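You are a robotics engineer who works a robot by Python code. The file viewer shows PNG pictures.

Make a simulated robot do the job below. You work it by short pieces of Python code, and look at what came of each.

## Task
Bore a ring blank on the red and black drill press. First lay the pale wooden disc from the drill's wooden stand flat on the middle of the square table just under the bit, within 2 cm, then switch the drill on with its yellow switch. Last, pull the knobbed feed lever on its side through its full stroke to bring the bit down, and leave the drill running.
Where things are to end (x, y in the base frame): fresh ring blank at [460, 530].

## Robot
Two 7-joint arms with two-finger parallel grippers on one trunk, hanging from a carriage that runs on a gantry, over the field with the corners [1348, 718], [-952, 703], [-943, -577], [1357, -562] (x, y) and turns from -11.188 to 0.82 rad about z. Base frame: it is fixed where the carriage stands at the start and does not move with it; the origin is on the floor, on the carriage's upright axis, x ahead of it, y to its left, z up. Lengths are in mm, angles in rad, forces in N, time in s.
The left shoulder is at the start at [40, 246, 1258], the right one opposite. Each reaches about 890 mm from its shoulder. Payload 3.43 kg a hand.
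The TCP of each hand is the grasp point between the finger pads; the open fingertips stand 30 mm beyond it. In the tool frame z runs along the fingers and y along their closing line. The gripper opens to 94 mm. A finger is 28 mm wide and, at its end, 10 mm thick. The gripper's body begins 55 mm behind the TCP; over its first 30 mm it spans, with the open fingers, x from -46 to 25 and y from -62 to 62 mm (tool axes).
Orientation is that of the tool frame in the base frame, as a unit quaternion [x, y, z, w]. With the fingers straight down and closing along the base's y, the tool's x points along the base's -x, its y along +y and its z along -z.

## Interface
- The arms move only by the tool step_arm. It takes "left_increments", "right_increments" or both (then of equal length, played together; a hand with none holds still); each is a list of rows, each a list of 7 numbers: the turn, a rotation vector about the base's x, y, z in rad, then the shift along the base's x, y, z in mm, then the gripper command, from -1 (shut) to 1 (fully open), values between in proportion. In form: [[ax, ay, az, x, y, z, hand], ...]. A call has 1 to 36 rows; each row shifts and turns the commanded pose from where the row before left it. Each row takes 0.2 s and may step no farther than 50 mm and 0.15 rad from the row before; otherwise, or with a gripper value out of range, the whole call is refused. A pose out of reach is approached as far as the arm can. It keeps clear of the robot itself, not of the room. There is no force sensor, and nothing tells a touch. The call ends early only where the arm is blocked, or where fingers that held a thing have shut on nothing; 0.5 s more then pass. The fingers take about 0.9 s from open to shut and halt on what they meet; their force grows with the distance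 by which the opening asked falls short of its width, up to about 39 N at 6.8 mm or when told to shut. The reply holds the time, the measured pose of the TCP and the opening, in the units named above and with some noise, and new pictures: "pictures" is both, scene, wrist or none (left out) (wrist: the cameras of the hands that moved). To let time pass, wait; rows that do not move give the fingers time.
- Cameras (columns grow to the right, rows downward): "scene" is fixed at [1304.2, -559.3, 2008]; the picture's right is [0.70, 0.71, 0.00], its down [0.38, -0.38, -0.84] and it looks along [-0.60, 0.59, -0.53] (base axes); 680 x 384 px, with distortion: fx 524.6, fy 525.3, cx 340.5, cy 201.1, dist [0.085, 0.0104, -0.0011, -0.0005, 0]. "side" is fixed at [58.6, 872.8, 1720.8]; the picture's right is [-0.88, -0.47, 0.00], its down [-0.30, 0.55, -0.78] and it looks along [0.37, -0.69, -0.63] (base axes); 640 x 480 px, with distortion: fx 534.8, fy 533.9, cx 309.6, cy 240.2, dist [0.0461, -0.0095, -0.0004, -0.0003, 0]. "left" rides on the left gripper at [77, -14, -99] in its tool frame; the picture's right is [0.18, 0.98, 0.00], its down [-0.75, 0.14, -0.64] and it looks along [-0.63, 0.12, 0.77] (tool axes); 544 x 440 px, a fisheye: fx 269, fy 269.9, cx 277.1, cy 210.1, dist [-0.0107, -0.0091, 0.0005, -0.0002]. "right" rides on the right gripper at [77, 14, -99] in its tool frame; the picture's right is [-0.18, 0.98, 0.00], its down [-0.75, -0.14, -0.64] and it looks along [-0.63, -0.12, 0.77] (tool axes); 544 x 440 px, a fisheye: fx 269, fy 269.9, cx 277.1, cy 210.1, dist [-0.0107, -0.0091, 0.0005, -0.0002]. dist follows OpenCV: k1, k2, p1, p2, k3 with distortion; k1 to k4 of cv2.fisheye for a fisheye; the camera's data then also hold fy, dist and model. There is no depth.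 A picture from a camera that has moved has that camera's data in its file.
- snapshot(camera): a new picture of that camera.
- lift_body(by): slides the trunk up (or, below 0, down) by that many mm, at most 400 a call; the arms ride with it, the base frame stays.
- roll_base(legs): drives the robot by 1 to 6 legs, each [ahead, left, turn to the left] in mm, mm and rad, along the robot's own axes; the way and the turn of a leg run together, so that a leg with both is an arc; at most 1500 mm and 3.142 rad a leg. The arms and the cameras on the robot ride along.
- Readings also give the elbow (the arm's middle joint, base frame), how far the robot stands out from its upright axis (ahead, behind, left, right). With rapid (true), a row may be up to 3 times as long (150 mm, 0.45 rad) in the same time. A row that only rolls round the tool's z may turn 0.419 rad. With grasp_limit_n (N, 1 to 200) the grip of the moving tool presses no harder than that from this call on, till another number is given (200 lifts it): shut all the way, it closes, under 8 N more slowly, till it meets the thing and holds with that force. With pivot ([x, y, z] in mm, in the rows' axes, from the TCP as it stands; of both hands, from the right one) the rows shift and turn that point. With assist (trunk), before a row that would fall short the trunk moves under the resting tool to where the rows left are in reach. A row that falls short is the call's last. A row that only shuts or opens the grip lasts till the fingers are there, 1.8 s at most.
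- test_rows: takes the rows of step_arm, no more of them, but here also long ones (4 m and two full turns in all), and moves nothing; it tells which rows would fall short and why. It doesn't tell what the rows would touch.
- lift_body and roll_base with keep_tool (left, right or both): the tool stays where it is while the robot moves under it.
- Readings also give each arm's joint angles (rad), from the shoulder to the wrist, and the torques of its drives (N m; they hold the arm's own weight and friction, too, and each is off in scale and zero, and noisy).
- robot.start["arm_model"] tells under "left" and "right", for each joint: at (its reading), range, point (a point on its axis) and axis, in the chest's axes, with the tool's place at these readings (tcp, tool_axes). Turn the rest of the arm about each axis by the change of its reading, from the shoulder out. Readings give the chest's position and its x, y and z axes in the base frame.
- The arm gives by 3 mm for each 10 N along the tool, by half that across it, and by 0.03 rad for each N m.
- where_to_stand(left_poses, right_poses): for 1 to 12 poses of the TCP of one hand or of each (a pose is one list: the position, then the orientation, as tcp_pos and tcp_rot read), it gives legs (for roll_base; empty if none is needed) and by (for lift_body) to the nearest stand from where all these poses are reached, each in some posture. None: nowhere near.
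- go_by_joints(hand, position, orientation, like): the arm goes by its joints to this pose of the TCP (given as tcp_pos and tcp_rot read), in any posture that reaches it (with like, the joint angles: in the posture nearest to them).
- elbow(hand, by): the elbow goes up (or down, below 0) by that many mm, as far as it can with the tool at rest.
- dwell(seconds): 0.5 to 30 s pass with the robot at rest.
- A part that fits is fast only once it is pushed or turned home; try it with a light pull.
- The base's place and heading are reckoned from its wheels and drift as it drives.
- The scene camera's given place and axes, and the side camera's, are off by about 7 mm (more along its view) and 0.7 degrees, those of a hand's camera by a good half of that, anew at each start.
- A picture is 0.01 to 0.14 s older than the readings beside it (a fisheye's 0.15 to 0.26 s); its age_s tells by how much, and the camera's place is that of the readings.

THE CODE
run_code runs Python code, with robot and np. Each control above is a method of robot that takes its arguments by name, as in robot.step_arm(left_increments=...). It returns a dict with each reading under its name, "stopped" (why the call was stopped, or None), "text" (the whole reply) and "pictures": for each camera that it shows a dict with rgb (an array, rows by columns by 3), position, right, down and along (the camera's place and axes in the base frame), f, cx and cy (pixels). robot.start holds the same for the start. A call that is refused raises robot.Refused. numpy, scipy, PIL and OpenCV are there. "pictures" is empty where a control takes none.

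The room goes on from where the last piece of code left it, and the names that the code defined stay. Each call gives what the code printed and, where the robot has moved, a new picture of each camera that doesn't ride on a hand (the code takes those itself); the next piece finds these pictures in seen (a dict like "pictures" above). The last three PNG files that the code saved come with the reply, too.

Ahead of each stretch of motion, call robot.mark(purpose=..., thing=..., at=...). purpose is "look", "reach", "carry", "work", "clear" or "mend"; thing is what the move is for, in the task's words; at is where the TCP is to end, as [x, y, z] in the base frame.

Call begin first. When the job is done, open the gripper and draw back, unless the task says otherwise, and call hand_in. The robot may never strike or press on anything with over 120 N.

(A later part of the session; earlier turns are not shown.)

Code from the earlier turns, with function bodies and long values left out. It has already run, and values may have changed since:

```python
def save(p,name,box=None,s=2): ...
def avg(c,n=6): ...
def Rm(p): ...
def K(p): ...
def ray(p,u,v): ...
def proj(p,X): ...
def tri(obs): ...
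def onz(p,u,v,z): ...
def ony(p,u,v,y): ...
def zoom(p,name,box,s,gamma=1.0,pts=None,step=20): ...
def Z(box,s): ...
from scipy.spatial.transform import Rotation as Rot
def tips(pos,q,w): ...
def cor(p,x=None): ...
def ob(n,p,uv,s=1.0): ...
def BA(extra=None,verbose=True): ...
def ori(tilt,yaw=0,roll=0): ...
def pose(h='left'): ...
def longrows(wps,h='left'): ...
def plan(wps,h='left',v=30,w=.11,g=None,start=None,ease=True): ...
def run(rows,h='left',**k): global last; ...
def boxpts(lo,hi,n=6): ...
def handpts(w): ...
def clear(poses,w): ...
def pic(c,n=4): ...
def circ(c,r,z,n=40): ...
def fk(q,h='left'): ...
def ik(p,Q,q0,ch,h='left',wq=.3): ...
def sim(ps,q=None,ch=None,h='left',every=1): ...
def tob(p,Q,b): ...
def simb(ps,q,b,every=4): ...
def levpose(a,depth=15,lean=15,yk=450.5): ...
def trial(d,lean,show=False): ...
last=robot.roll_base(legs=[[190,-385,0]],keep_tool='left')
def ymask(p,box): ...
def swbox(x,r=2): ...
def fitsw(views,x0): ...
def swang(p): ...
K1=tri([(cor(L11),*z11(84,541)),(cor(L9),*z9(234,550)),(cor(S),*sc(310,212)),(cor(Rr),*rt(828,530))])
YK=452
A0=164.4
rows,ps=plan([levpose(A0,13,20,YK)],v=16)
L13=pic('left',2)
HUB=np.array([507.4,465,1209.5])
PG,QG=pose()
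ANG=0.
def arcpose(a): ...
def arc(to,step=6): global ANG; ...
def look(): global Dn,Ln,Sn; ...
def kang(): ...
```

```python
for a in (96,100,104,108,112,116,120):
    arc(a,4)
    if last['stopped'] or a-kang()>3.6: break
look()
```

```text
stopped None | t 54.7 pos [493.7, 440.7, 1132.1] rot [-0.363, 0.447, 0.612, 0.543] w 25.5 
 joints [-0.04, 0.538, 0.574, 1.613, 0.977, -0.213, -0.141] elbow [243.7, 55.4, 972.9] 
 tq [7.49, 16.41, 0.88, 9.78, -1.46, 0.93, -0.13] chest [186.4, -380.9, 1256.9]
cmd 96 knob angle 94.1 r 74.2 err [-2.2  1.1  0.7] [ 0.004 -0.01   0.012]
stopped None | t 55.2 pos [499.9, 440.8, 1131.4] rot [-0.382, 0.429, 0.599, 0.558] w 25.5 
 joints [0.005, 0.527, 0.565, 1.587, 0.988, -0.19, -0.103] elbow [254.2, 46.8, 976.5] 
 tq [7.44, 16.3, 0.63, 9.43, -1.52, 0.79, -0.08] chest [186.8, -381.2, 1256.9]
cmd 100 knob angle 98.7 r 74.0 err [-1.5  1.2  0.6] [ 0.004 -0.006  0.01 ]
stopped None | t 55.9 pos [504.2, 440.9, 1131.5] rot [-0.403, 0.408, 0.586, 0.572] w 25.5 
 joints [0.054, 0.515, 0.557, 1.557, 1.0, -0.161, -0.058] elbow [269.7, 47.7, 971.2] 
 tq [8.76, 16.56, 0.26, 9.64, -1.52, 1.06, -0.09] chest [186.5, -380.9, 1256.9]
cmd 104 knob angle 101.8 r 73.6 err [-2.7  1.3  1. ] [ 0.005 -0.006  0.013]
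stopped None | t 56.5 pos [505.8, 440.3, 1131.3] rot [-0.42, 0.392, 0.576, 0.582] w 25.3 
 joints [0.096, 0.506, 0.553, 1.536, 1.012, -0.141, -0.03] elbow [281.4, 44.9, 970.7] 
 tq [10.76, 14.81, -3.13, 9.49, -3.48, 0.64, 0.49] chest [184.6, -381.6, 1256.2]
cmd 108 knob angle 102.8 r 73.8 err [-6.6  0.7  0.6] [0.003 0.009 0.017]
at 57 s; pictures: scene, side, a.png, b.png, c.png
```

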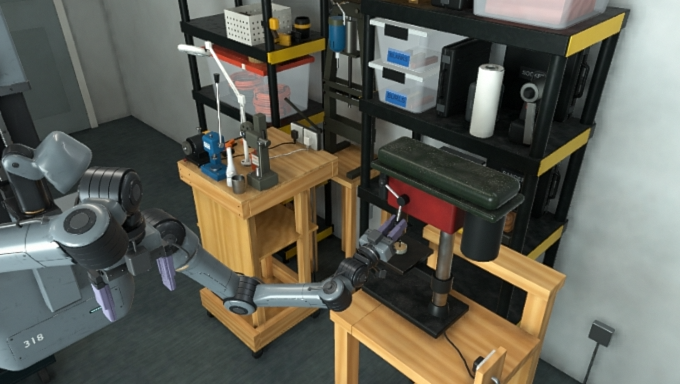

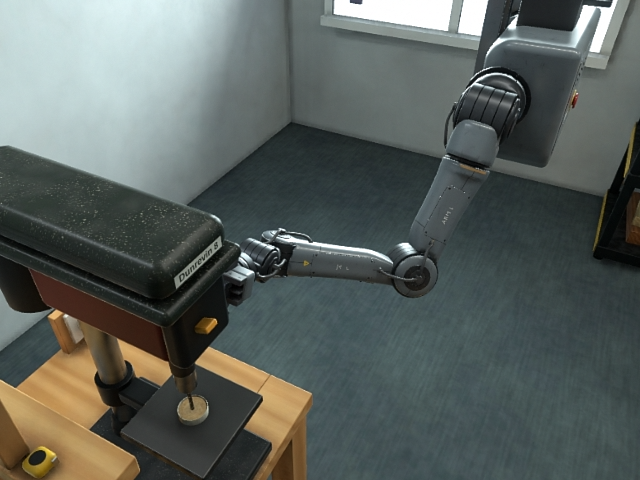

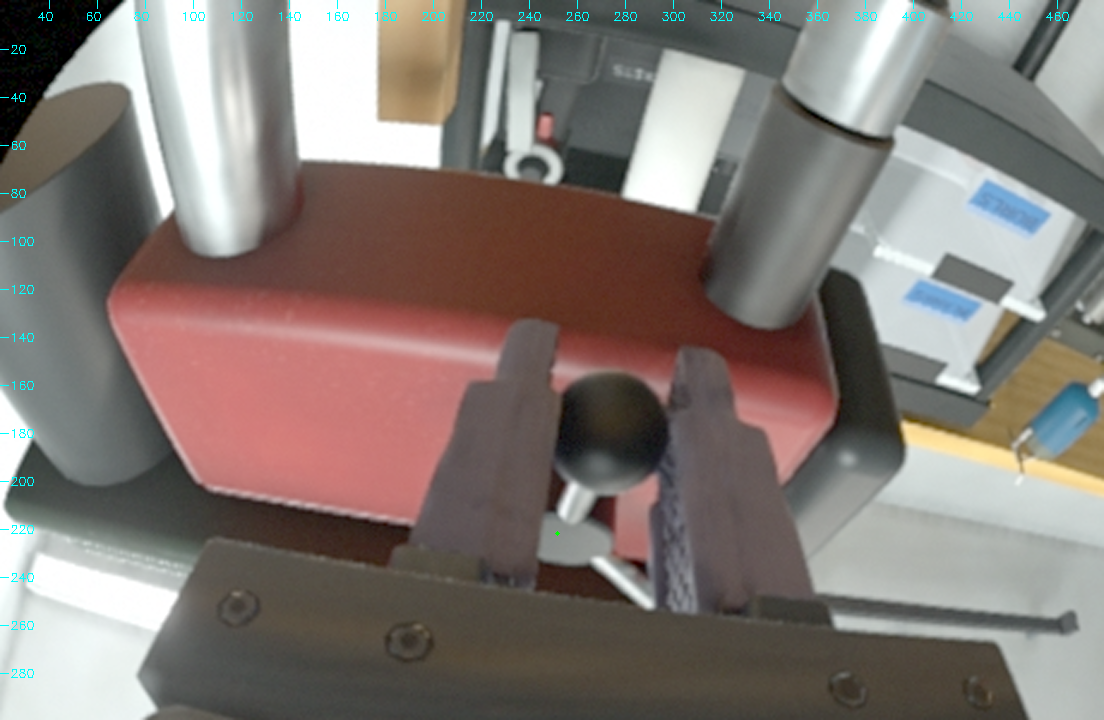

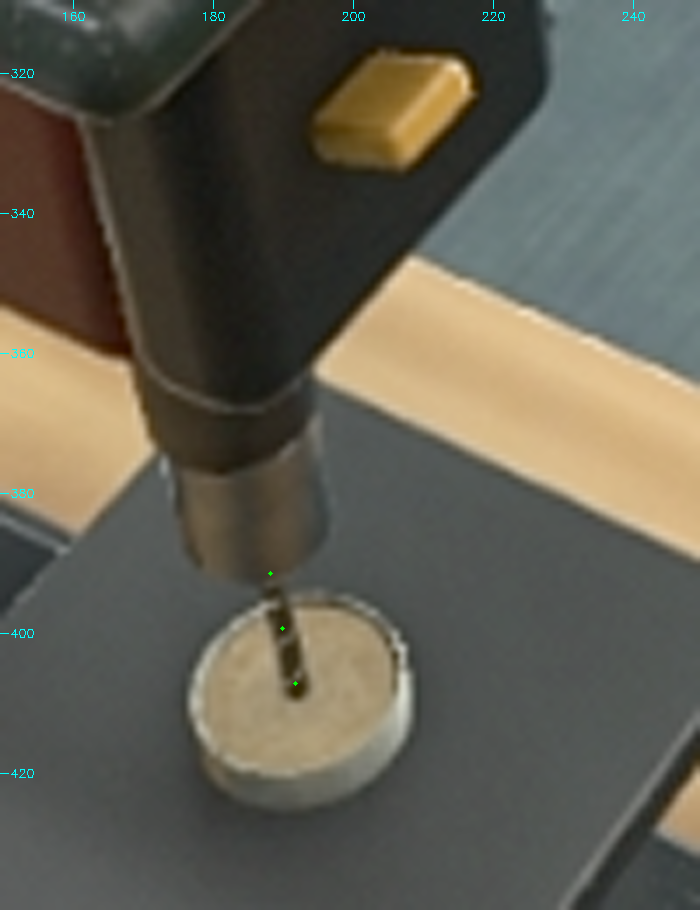

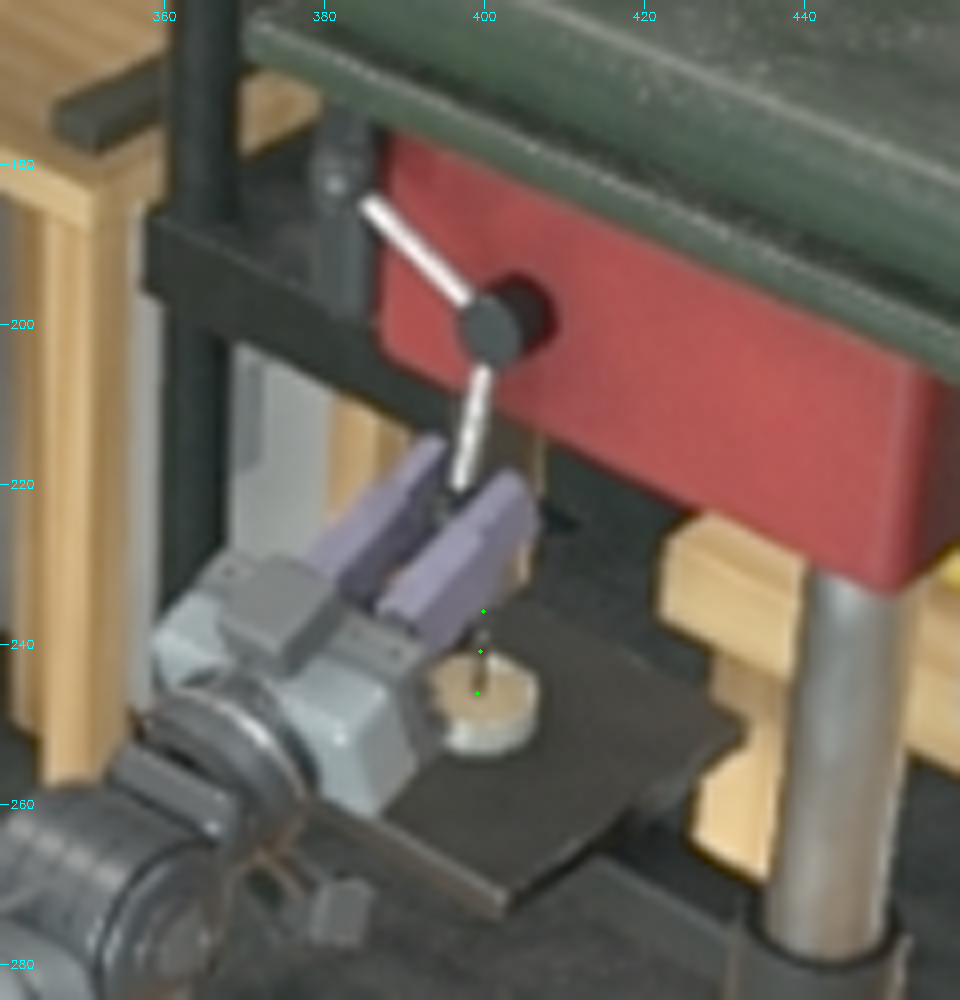

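```python
Dp=pic('side',2);Sp=pic('scene',2)
arc(111,1)
Dq=pic('side',2);Sq=pic('scene',2)
save(np.hstack([Dp['rgb'][355:430,160:220],Dq['rgb'][355:430,160:220]]),'a.png',None,9)
save(255*(np.hstack([Sp['rgb'][170:235,370:420],Sq['rgb'][170:235,370:420]])/255)**.6,'b.png',None,10)
for im in (Dp,Dq): print(im['rgb'][372:398,181:185,0].mean(1).round())
```

```text
stopped None | t 60.5 pos [506.8, 441.4, 1133.3] rot [-0.435, 0.376, 0.567, 0.59] w 25.3 
 joints [0.126, 0.499, 0.552, 1.52, 1.023, -0.12, 0.002] elbow [288.1, 39.7, 972.2] 
 tq [10.72, 13.16, -6.32, 8.66, -5.59, 0.01, 0.54] chest [183.5, -380.5, 1256.6]
cmd 111 knob angle 103.3 r 71.8 err [-9.7  1.8  2.2] [0.003 0.012 0.023]
[20. 19. 19. 18. 16. 25. 46. 46. 47. 47. 47. 48. 49. 48. 47. 47. 48. 48.
 48. 48. 47. 50. 50. 48. 46. 46.]
[20. 19. 19. 18. 16. 25. 47. 47. 47. 47. 48. 48. 50. 49. 48. 48. 48. 48.
 50. 49. 47. 50. 50. 47. 45. 46.]
at 61 s; pictures: scene, side, a.png, b.png
```

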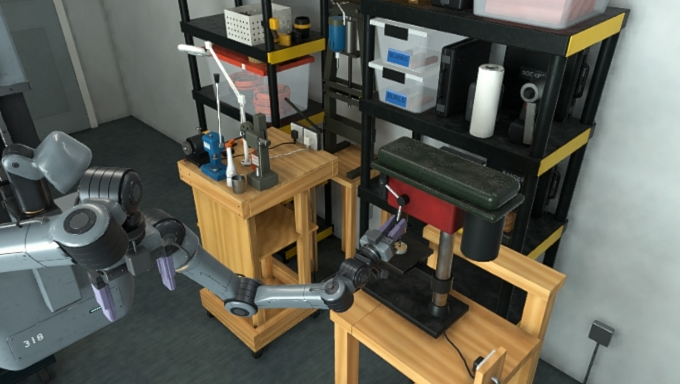

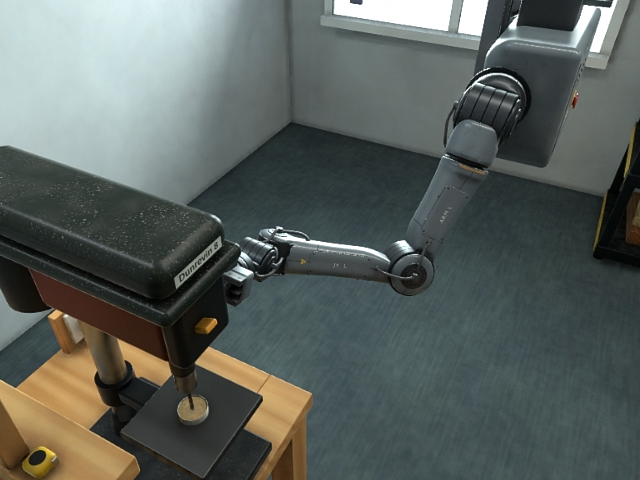

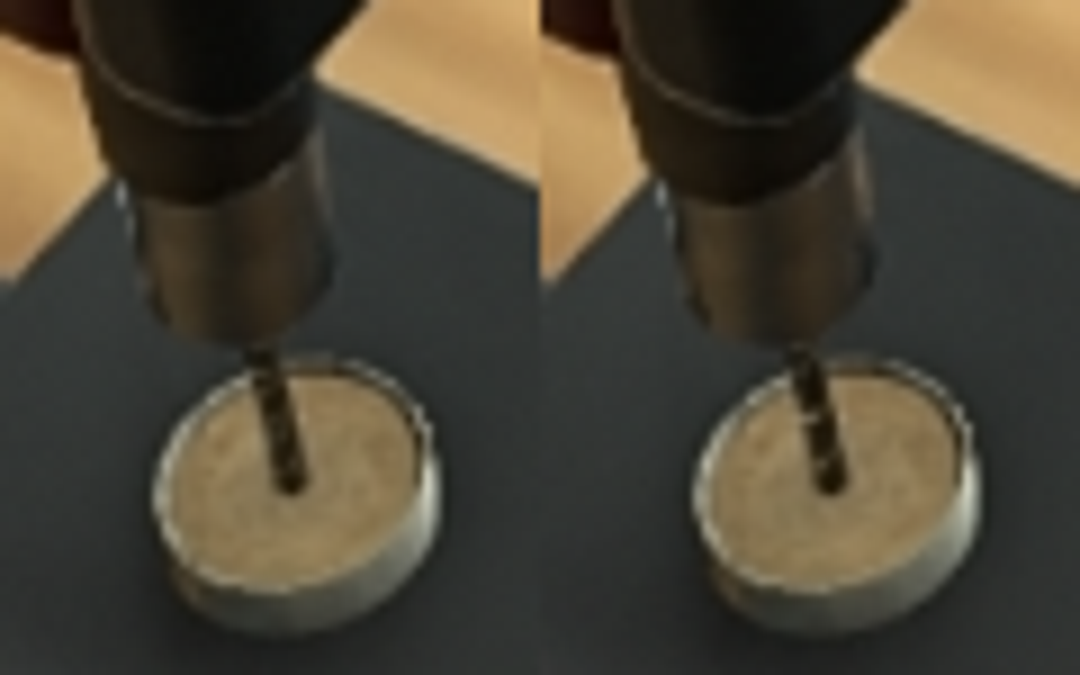

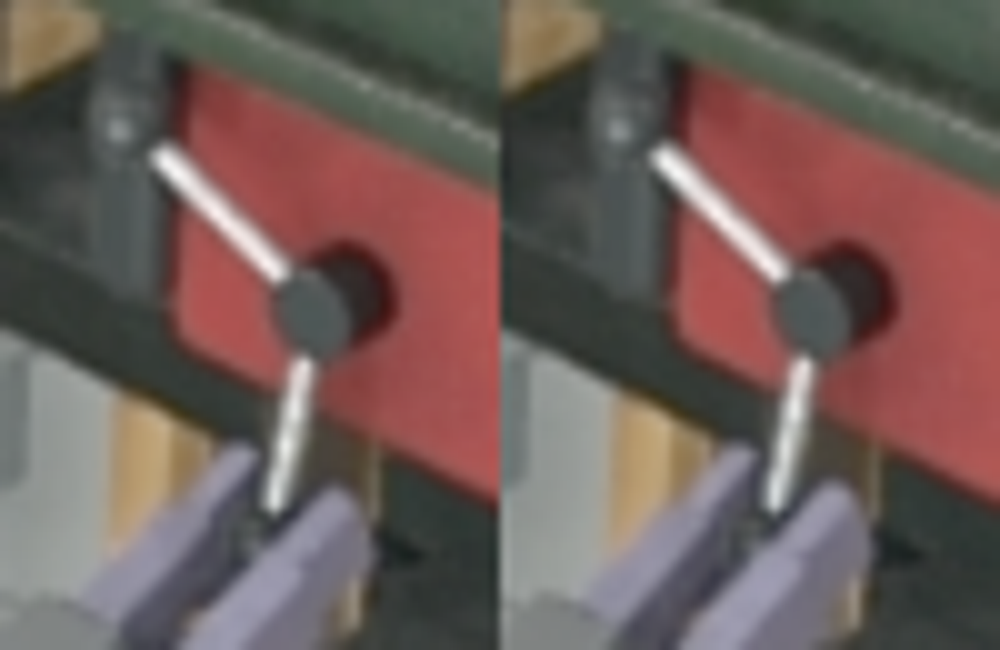

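```python
def arcrows(A,g):
    return [[0,float(-np.radians(b-a)),0,*[float(v) for v in arcpose(b)[0]-arcpose(a)[0]],g] for a,b in zip(A[:-1],A[1:])]
robot.mark(purpose='clear',thing='knobbed feed lever',at=[float(v) for v in arcpose(103)[0].round()])
run(arcrows([111,107,103],-1)+[[0,0,0,0,0,0,-.22]]);ANG=103
look()
print(Dn['rgb'][372:398,181:185,0].mean(1).round())
```

```text
stopped None | t 62.5 pos [506.2, 439.3, 1131.2] rot [-0.395, 0.417, 0.589, 0.568] w 37.2 
 joints [0.038, 0.524, 0.548, 1.566, 1.005, -0.175, -0.072] elbow [264.8, 47.1, 973.7] 
 tq [8.02, 17.22, 1.68, 9.43, -0.67, 0.92, 0.14] chest [187.6, -380.2, 1256.9]
[20. 20. 18. 16. 32. 46. 45. 46. 47. 48. 48. 50. 50. 48. 48. 48. 48. 49.
 49. 49. 50. 52. 50. 48. 47. 46.]
at 63 s; pictures: scene, side, a.png, b.png, c.png
```

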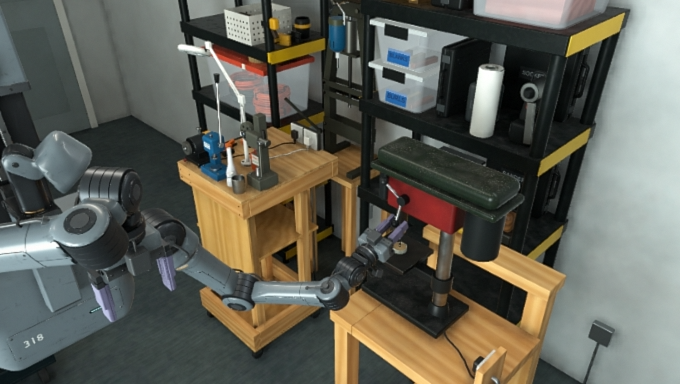

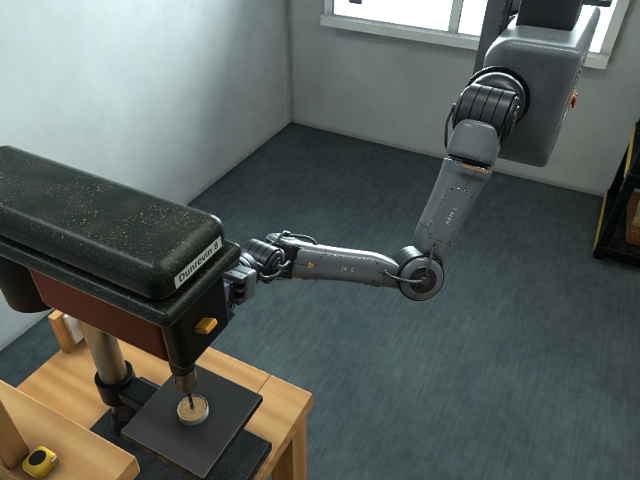

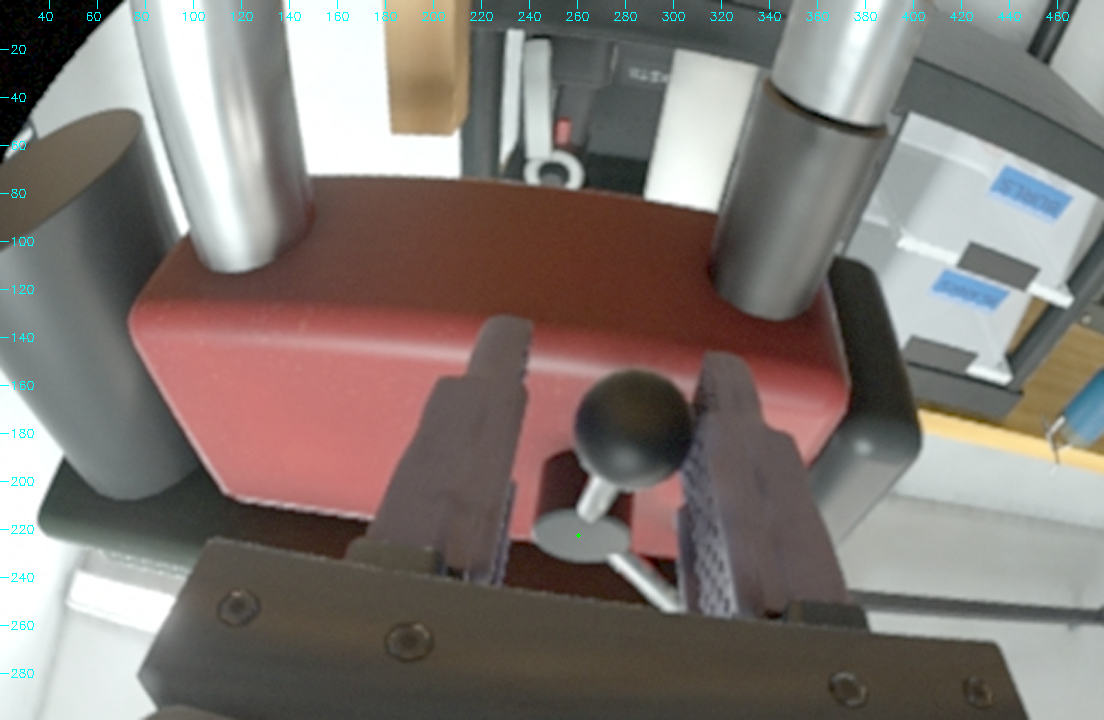

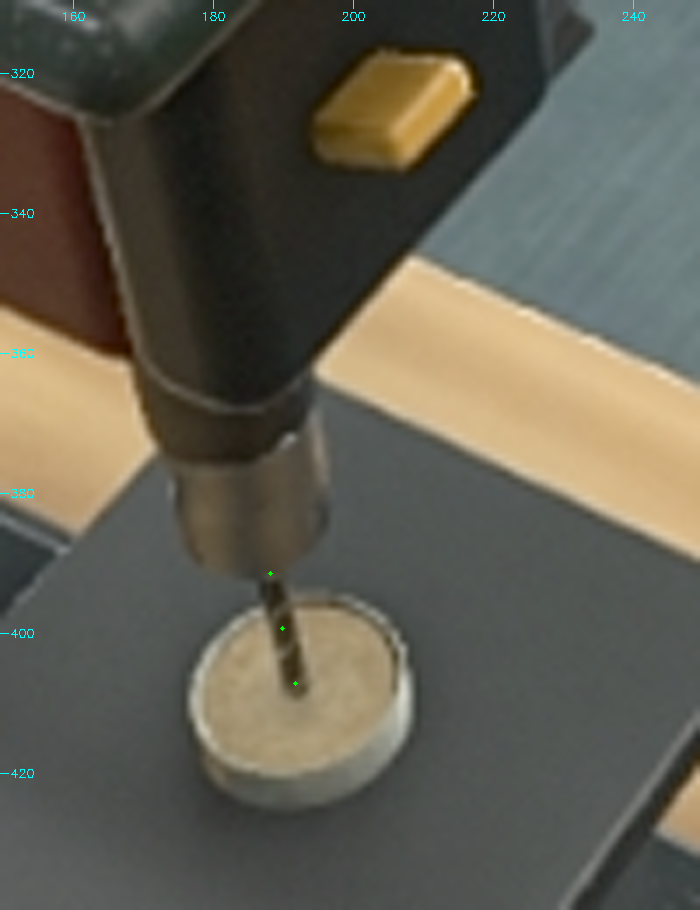

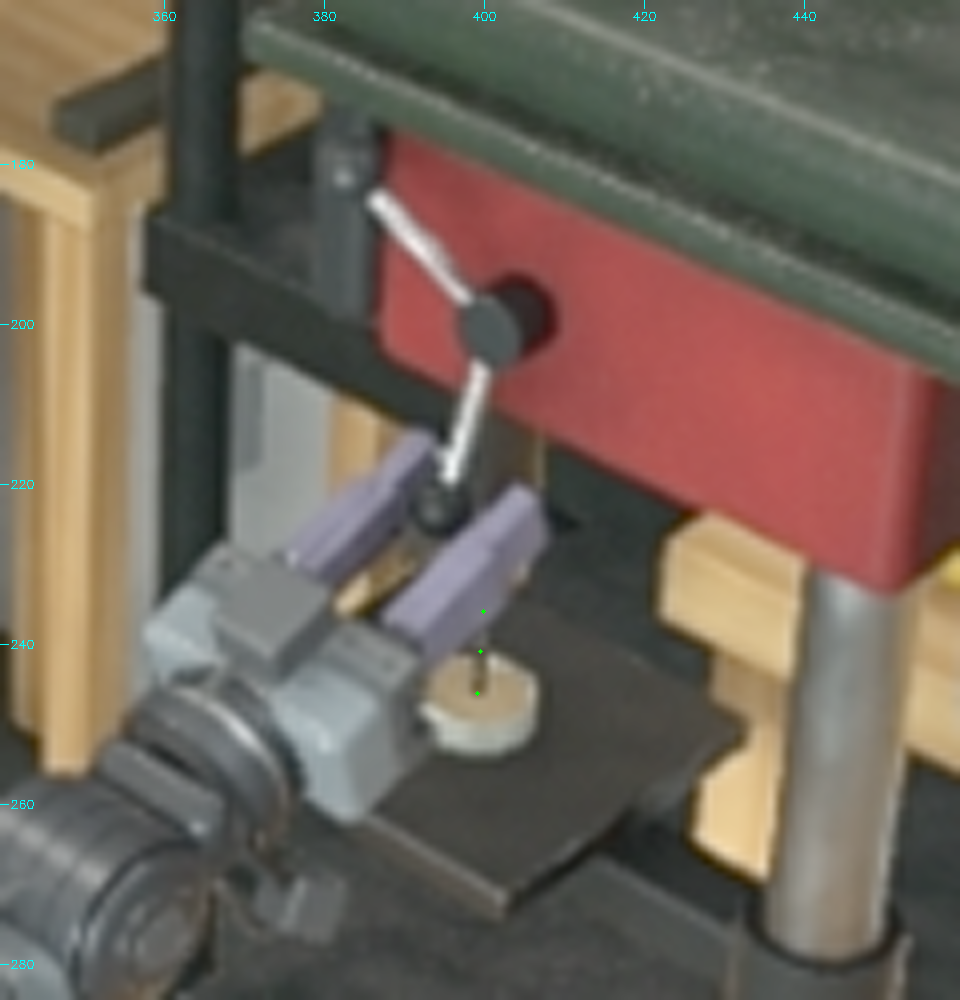

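```python
A=np.r_[103,np.linspace(99,4,14),0]
rows=arcrows(A,-.22)
pe=PG+QG.apply([0,0,-105])+[15,0,0]
r2,ps=plan([(PG+QG.apply([0,0,-45]),QG),(pe,QG)],v=25,start=(PG,QG))
for i,r in enumerate(r2): r[6]=float(np.interp(i,[1,4],[-.22,1]))
print(robot.test_rows(left_increments=rows+r2)['text'])
robot.mark(purpose='clear',thing='knobbed feed lever',at=[float(v) for v in pe.round()])
run(rows+r2)
Lf=pic('left',1);Df=pic('side',2);Sf=pic('scene',2)
print('switch',swang(Df))
zoom(cor(Lf),'a.png',(20,0,480,300),2.4,.55)
zoom(cor(Df),'b.png',(100,270,320,480),5,.7,circ((460,530),23.5,985))
fr=[robot.snapshot(camera='side')['pictures']['side']['rgb'][362:398,172:200] for i in range(6)]
save(np.hstack(fr),'c.png',None,6)
```

```text
every row is in reach
stopped None | t 70.0 pos [414.5, 341.4, 1239.2] rot [0.212, 0.707, 0.674, 0.027] w 93.7 
 joints [-0.778, 0.627, 1.333, 2.367, -0.246, -1.223, -0.698] elbow [53.3, 90.6, 1068.8] 
 tq [-1.85, 12.16, 6.62, 4.51, 1.63, 0.35, 0.15] chest [188.1, -380.4, 1257.2]
switch [ 386.2 1228.   -20. ]
at 72 s; pictures: scene, side, a.png, b.png, c.png
```

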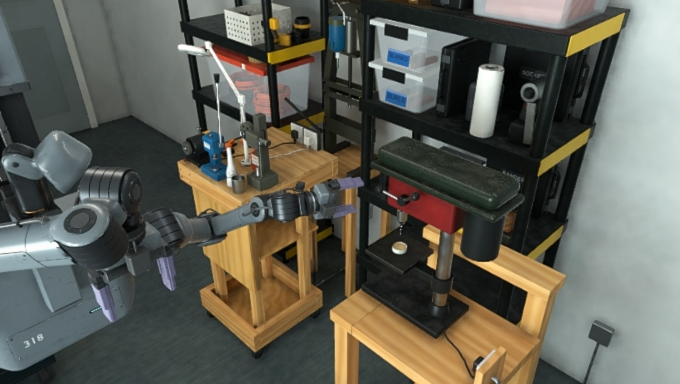

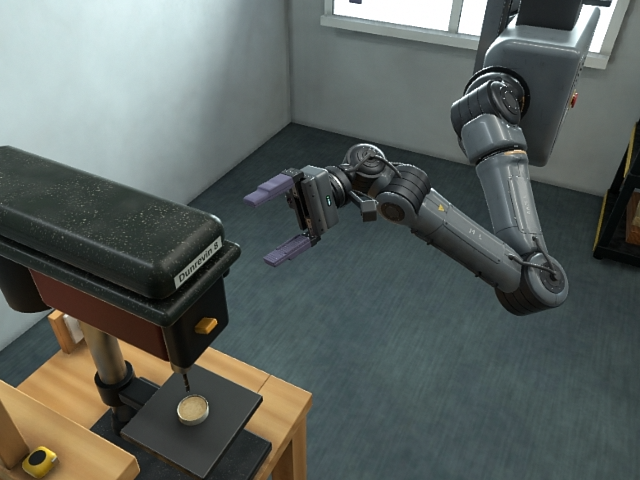

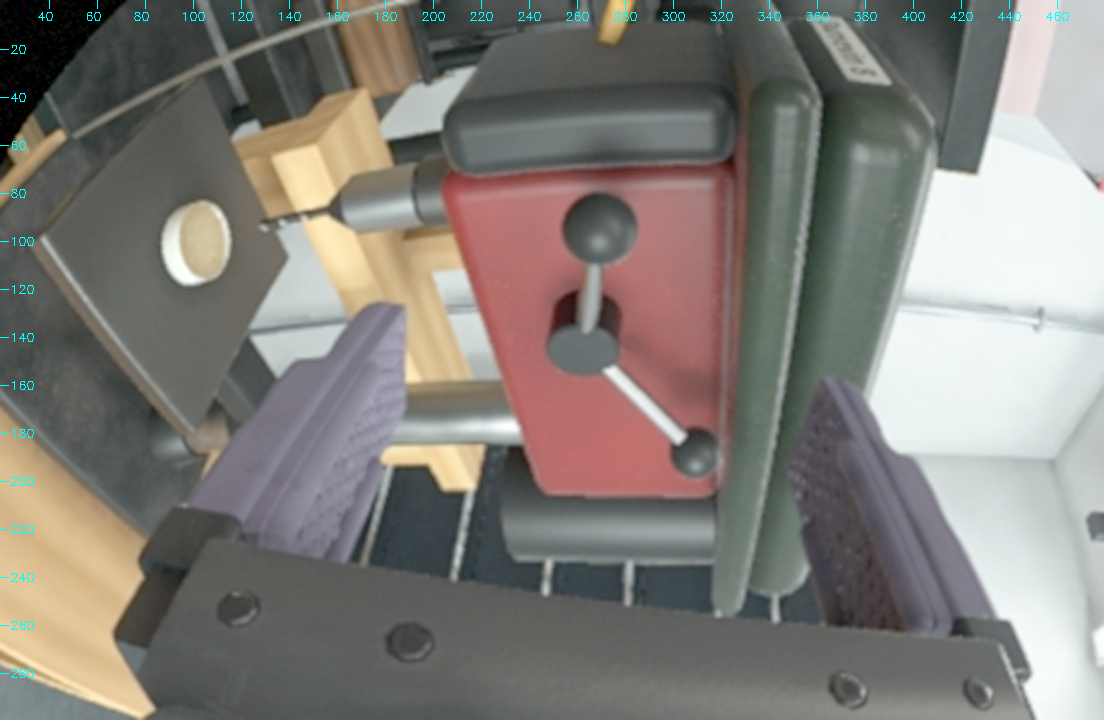

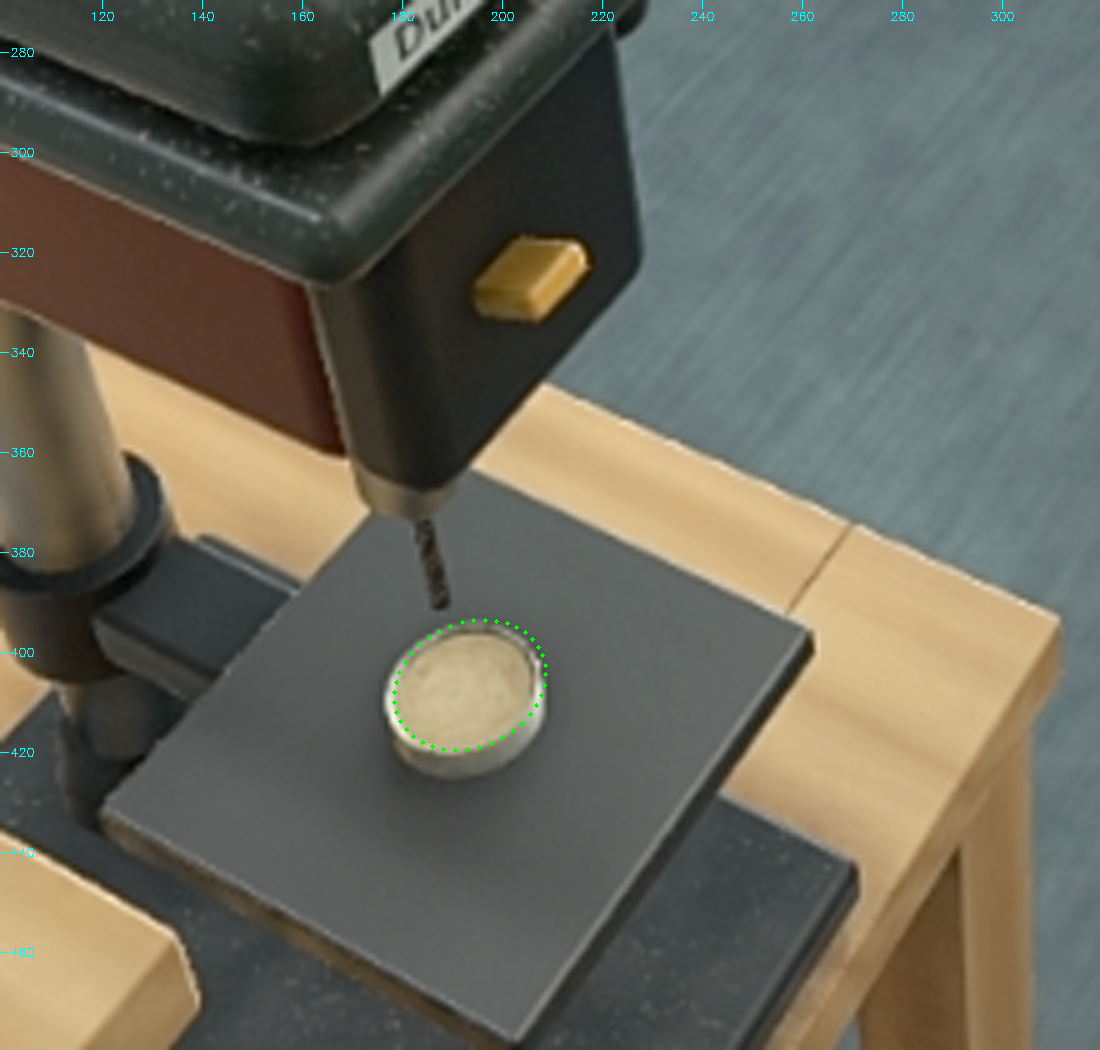

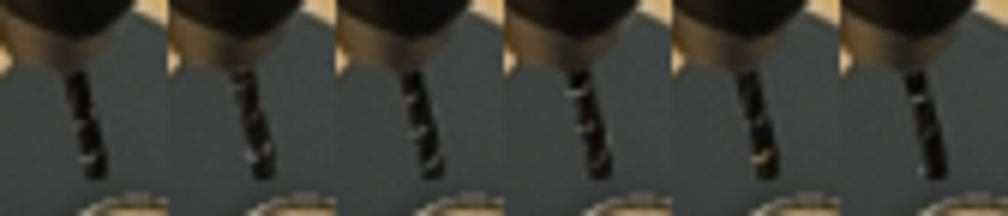

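Request:
hand_in()

```text
Handed in.
```

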